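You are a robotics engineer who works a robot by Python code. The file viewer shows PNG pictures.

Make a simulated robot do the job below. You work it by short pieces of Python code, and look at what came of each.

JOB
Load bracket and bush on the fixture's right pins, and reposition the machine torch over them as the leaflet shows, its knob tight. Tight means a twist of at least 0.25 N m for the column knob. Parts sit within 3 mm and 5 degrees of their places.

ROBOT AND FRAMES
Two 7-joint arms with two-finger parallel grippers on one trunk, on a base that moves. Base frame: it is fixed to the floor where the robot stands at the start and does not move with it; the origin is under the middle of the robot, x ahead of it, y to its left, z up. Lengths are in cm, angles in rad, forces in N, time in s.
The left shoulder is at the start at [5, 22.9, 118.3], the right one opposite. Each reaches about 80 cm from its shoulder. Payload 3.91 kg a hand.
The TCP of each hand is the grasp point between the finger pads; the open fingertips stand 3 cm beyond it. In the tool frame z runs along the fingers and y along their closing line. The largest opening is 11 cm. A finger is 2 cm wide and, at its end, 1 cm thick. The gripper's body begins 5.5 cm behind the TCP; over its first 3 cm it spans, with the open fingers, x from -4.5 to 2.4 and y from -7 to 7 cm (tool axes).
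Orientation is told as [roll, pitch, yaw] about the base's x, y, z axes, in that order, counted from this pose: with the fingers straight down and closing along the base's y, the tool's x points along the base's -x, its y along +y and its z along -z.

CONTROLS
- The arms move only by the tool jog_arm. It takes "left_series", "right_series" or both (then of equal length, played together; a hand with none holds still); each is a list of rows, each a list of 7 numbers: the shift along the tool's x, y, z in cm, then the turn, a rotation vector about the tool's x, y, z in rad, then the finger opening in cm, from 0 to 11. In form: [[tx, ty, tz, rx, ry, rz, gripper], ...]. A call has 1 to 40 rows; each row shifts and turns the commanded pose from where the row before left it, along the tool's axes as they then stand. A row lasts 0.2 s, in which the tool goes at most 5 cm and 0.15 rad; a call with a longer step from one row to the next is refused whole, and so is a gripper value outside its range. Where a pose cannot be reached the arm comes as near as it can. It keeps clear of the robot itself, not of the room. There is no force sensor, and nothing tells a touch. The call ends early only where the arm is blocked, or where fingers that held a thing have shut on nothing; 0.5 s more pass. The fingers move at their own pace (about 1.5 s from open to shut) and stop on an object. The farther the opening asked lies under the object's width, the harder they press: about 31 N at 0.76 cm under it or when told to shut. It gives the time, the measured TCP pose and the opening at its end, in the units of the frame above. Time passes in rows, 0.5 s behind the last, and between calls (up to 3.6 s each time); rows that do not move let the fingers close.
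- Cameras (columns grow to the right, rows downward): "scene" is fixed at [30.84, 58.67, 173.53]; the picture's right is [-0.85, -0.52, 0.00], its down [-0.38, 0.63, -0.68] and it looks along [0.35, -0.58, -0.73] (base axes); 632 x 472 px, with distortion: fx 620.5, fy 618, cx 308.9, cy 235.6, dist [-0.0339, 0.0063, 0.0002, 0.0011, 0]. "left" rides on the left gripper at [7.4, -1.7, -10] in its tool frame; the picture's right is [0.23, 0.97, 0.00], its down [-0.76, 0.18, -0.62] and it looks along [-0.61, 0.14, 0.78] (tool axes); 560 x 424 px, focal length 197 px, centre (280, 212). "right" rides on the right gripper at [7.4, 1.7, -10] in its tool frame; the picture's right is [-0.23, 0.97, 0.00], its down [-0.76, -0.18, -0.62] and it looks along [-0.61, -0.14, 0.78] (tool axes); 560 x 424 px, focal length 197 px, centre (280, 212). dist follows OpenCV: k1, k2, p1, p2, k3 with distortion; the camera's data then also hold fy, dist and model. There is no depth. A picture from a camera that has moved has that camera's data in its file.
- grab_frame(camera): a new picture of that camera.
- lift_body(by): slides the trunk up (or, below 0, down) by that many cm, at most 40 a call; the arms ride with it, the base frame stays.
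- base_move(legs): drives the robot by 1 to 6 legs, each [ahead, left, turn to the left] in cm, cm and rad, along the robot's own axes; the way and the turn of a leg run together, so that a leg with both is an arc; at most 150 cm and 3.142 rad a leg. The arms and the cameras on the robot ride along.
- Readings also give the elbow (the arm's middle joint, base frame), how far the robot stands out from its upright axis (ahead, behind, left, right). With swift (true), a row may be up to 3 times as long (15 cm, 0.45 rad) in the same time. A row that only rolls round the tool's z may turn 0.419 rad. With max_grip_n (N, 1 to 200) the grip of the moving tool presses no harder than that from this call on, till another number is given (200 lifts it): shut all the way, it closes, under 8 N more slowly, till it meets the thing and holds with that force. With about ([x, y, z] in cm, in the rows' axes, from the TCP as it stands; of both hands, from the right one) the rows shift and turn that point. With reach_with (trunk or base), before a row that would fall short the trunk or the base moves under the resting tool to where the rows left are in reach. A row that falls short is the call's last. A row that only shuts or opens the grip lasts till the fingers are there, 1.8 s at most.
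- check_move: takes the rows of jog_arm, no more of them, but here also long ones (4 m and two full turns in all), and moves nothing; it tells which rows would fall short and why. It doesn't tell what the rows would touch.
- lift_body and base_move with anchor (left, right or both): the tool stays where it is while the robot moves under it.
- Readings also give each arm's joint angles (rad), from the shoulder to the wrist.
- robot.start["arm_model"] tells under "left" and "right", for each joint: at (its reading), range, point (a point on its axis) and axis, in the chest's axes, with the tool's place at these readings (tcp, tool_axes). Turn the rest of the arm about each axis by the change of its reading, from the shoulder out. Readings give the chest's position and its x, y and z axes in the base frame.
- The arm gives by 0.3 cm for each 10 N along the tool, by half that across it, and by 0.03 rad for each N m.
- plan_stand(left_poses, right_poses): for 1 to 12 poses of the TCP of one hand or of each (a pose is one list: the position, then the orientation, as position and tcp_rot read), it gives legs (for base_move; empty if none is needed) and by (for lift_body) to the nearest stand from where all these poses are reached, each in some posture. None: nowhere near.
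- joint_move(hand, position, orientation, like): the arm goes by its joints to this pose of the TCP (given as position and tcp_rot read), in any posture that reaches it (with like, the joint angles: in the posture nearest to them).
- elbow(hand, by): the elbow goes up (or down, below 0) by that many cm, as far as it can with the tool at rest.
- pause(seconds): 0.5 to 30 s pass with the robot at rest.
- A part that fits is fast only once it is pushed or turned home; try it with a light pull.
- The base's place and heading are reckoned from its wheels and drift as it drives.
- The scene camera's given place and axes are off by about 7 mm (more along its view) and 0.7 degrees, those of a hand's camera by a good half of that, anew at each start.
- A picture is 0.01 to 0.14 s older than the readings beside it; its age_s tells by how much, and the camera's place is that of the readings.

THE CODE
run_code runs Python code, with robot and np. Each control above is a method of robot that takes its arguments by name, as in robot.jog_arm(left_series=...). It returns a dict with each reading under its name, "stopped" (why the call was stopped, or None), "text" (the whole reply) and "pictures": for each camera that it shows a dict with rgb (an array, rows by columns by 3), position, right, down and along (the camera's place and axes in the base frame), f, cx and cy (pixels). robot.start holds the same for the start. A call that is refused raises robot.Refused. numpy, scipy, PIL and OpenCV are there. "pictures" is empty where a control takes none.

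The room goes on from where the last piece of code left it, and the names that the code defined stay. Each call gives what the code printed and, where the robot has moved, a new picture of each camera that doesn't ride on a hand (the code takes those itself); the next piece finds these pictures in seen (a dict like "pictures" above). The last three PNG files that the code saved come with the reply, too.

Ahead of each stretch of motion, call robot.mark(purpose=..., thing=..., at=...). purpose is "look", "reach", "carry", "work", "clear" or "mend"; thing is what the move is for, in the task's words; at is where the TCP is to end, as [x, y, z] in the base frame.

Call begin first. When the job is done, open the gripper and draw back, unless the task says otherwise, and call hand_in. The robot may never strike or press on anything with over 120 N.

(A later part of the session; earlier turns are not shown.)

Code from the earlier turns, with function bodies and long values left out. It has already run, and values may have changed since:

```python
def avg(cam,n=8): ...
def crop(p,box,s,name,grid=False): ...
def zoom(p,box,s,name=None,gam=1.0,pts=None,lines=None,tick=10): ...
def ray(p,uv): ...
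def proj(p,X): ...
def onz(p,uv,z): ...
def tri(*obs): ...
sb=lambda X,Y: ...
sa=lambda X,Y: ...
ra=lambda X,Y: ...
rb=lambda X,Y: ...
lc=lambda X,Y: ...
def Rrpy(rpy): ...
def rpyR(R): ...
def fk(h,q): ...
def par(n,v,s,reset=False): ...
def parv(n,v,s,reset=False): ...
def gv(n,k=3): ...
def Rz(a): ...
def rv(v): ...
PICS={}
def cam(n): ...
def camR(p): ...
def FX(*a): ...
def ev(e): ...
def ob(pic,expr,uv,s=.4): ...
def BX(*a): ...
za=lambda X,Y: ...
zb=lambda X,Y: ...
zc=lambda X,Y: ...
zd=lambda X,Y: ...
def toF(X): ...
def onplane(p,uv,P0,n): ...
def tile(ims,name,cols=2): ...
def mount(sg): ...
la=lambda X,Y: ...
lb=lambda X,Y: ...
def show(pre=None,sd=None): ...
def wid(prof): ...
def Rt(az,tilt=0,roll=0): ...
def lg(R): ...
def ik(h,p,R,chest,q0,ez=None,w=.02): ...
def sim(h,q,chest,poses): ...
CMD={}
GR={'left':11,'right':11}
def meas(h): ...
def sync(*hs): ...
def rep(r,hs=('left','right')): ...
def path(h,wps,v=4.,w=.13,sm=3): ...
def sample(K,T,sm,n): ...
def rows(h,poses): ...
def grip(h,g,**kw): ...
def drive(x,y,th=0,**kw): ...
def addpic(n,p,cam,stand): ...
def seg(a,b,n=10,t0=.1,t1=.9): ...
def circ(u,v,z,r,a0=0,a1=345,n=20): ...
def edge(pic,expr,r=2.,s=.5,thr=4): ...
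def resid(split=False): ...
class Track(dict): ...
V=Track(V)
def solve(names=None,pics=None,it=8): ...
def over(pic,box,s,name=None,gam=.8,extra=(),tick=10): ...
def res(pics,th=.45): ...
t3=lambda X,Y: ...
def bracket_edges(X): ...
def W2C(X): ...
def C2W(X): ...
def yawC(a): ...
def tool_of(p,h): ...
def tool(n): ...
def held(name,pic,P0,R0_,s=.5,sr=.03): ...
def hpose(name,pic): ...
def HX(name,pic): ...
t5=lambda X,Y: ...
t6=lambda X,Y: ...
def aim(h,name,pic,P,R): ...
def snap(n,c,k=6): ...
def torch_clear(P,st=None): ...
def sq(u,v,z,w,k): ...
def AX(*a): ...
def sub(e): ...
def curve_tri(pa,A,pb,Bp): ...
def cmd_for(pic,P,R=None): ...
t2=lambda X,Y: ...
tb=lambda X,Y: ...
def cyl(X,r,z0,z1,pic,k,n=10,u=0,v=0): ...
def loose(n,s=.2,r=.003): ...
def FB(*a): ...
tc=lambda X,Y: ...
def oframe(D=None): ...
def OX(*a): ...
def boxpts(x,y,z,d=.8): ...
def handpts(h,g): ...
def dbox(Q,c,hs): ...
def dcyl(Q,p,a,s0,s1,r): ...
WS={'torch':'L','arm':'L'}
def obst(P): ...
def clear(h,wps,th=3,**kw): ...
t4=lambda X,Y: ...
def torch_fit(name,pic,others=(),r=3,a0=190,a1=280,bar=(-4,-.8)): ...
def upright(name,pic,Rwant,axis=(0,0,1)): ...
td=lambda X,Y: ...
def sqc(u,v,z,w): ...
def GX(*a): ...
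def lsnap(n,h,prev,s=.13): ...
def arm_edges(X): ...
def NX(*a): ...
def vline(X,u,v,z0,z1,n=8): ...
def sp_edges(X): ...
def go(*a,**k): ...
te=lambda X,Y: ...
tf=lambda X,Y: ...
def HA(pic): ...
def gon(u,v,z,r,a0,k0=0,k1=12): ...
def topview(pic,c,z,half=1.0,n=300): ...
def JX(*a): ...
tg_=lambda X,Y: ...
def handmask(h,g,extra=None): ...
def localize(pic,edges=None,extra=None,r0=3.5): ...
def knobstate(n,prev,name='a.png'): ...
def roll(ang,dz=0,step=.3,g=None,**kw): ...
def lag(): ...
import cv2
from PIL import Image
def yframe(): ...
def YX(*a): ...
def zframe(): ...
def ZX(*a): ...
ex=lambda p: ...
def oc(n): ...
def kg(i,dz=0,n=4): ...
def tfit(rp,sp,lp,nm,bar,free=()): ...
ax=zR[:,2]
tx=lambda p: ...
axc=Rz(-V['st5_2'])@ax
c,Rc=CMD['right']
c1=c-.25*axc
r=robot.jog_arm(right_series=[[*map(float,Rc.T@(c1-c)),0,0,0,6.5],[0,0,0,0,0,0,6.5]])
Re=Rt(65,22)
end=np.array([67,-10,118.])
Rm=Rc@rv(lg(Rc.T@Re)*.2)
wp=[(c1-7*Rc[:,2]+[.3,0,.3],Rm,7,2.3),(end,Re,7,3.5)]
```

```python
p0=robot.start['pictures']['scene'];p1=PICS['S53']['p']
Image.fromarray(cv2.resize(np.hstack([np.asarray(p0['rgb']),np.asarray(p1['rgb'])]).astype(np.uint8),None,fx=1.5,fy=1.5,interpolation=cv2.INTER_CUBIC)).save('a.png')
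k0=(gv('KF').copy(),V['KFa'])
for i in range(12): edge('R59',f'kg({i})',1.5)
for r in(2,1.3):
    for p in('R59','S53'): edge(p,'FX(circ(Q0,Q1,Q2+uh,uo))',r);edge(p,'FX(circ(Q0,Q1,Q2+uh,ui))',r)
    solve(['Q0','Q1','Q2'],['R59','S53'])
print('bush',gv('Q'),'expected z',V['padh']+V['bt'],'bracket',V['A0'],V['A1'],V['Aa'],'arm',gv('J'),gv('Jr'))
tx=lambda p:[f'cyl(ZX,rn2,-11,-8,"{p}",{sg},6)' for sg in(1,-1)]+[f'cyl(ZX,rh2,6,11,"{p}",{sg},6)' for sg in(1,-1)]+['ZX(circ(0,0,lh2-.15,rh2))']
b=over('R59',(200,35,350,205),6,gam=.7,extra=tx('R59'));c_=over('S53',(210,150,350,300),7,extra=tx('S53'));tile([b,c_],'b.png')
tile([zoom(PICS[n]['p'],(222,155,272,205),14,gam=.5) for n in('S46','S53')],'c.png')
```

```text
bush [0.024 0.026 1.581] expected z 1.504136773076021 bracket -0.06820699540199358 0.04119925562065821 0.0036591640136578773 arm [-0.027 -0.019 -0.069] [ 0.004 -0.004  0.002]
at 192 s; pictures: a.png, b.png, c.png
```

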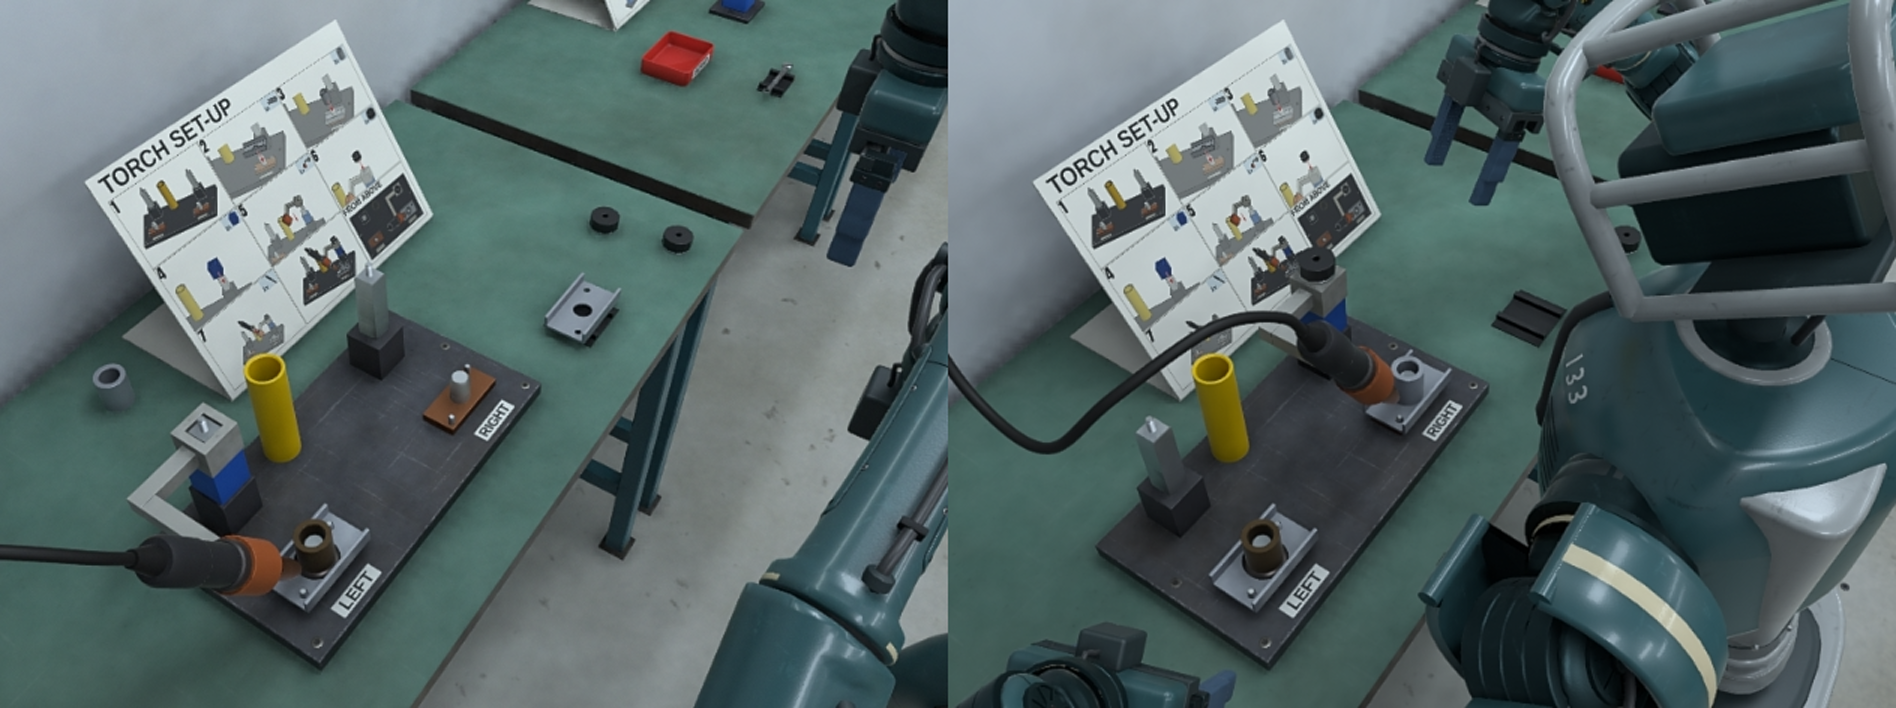

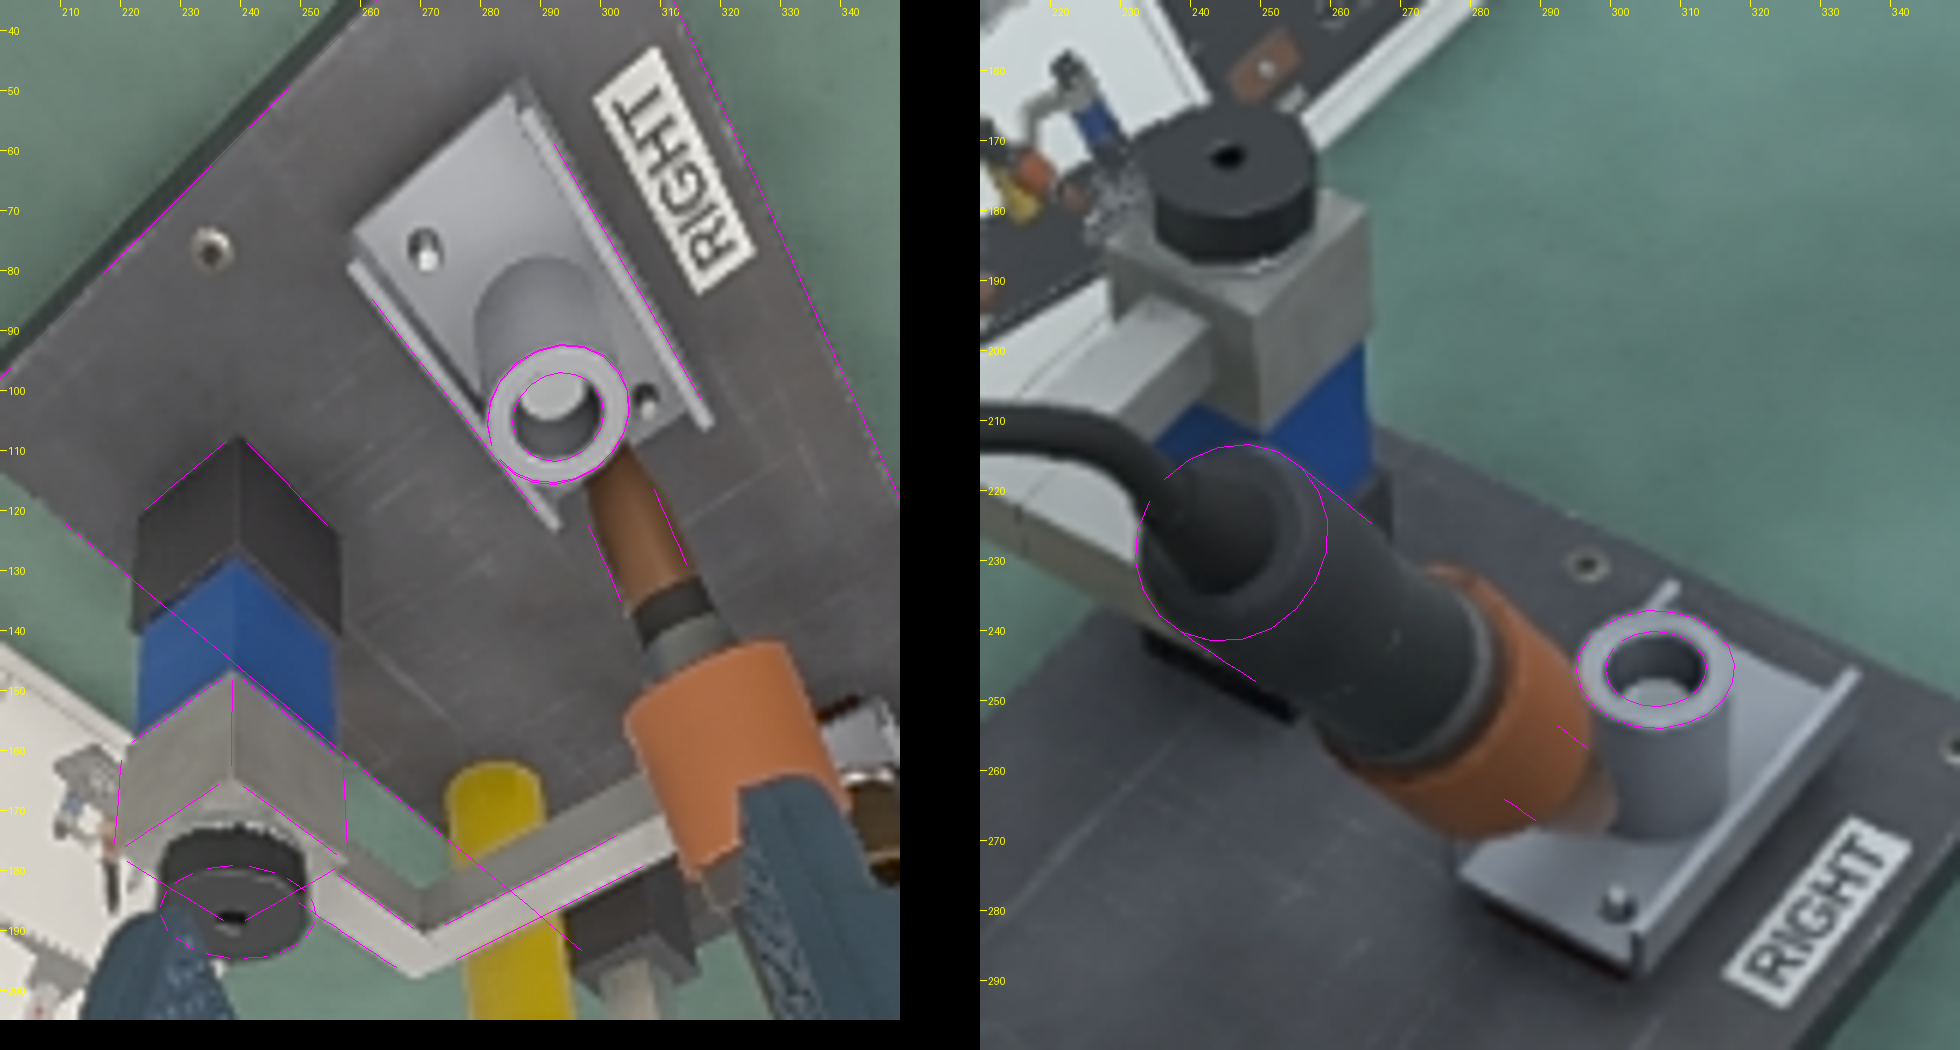

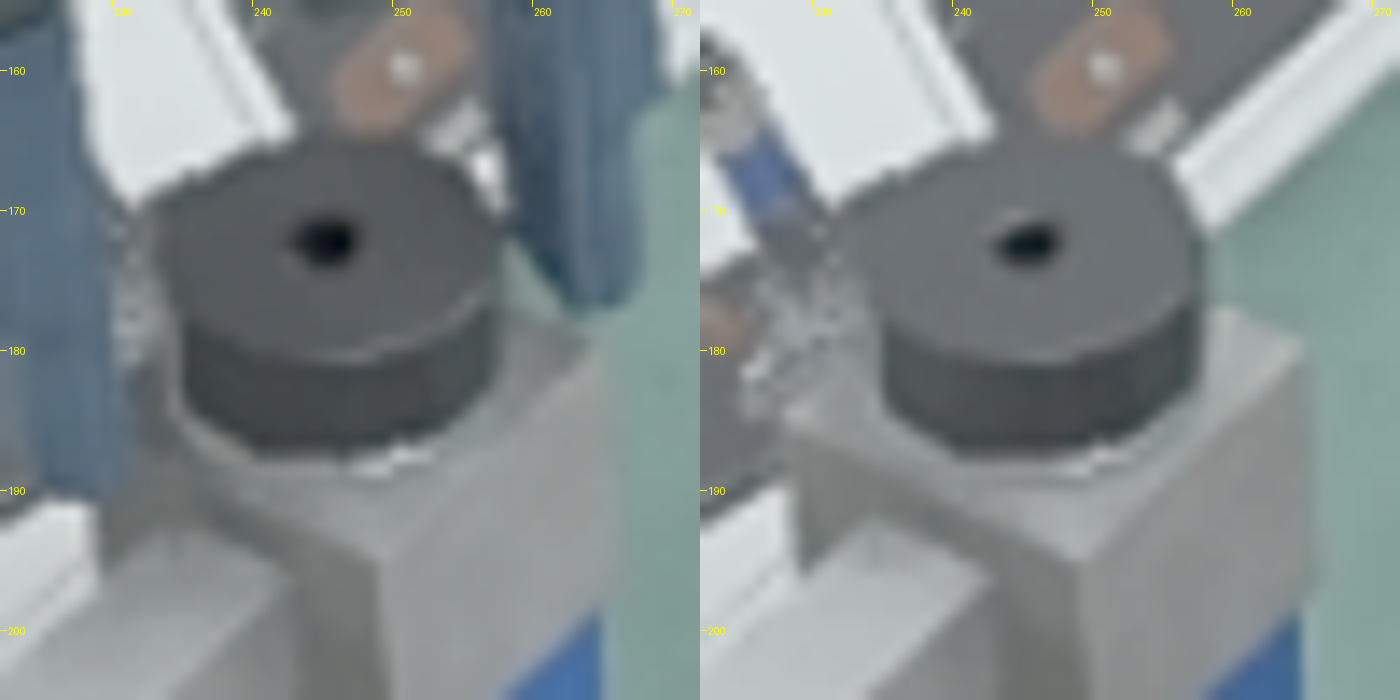

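Request:
hand_in()

```text
Handed in.
```

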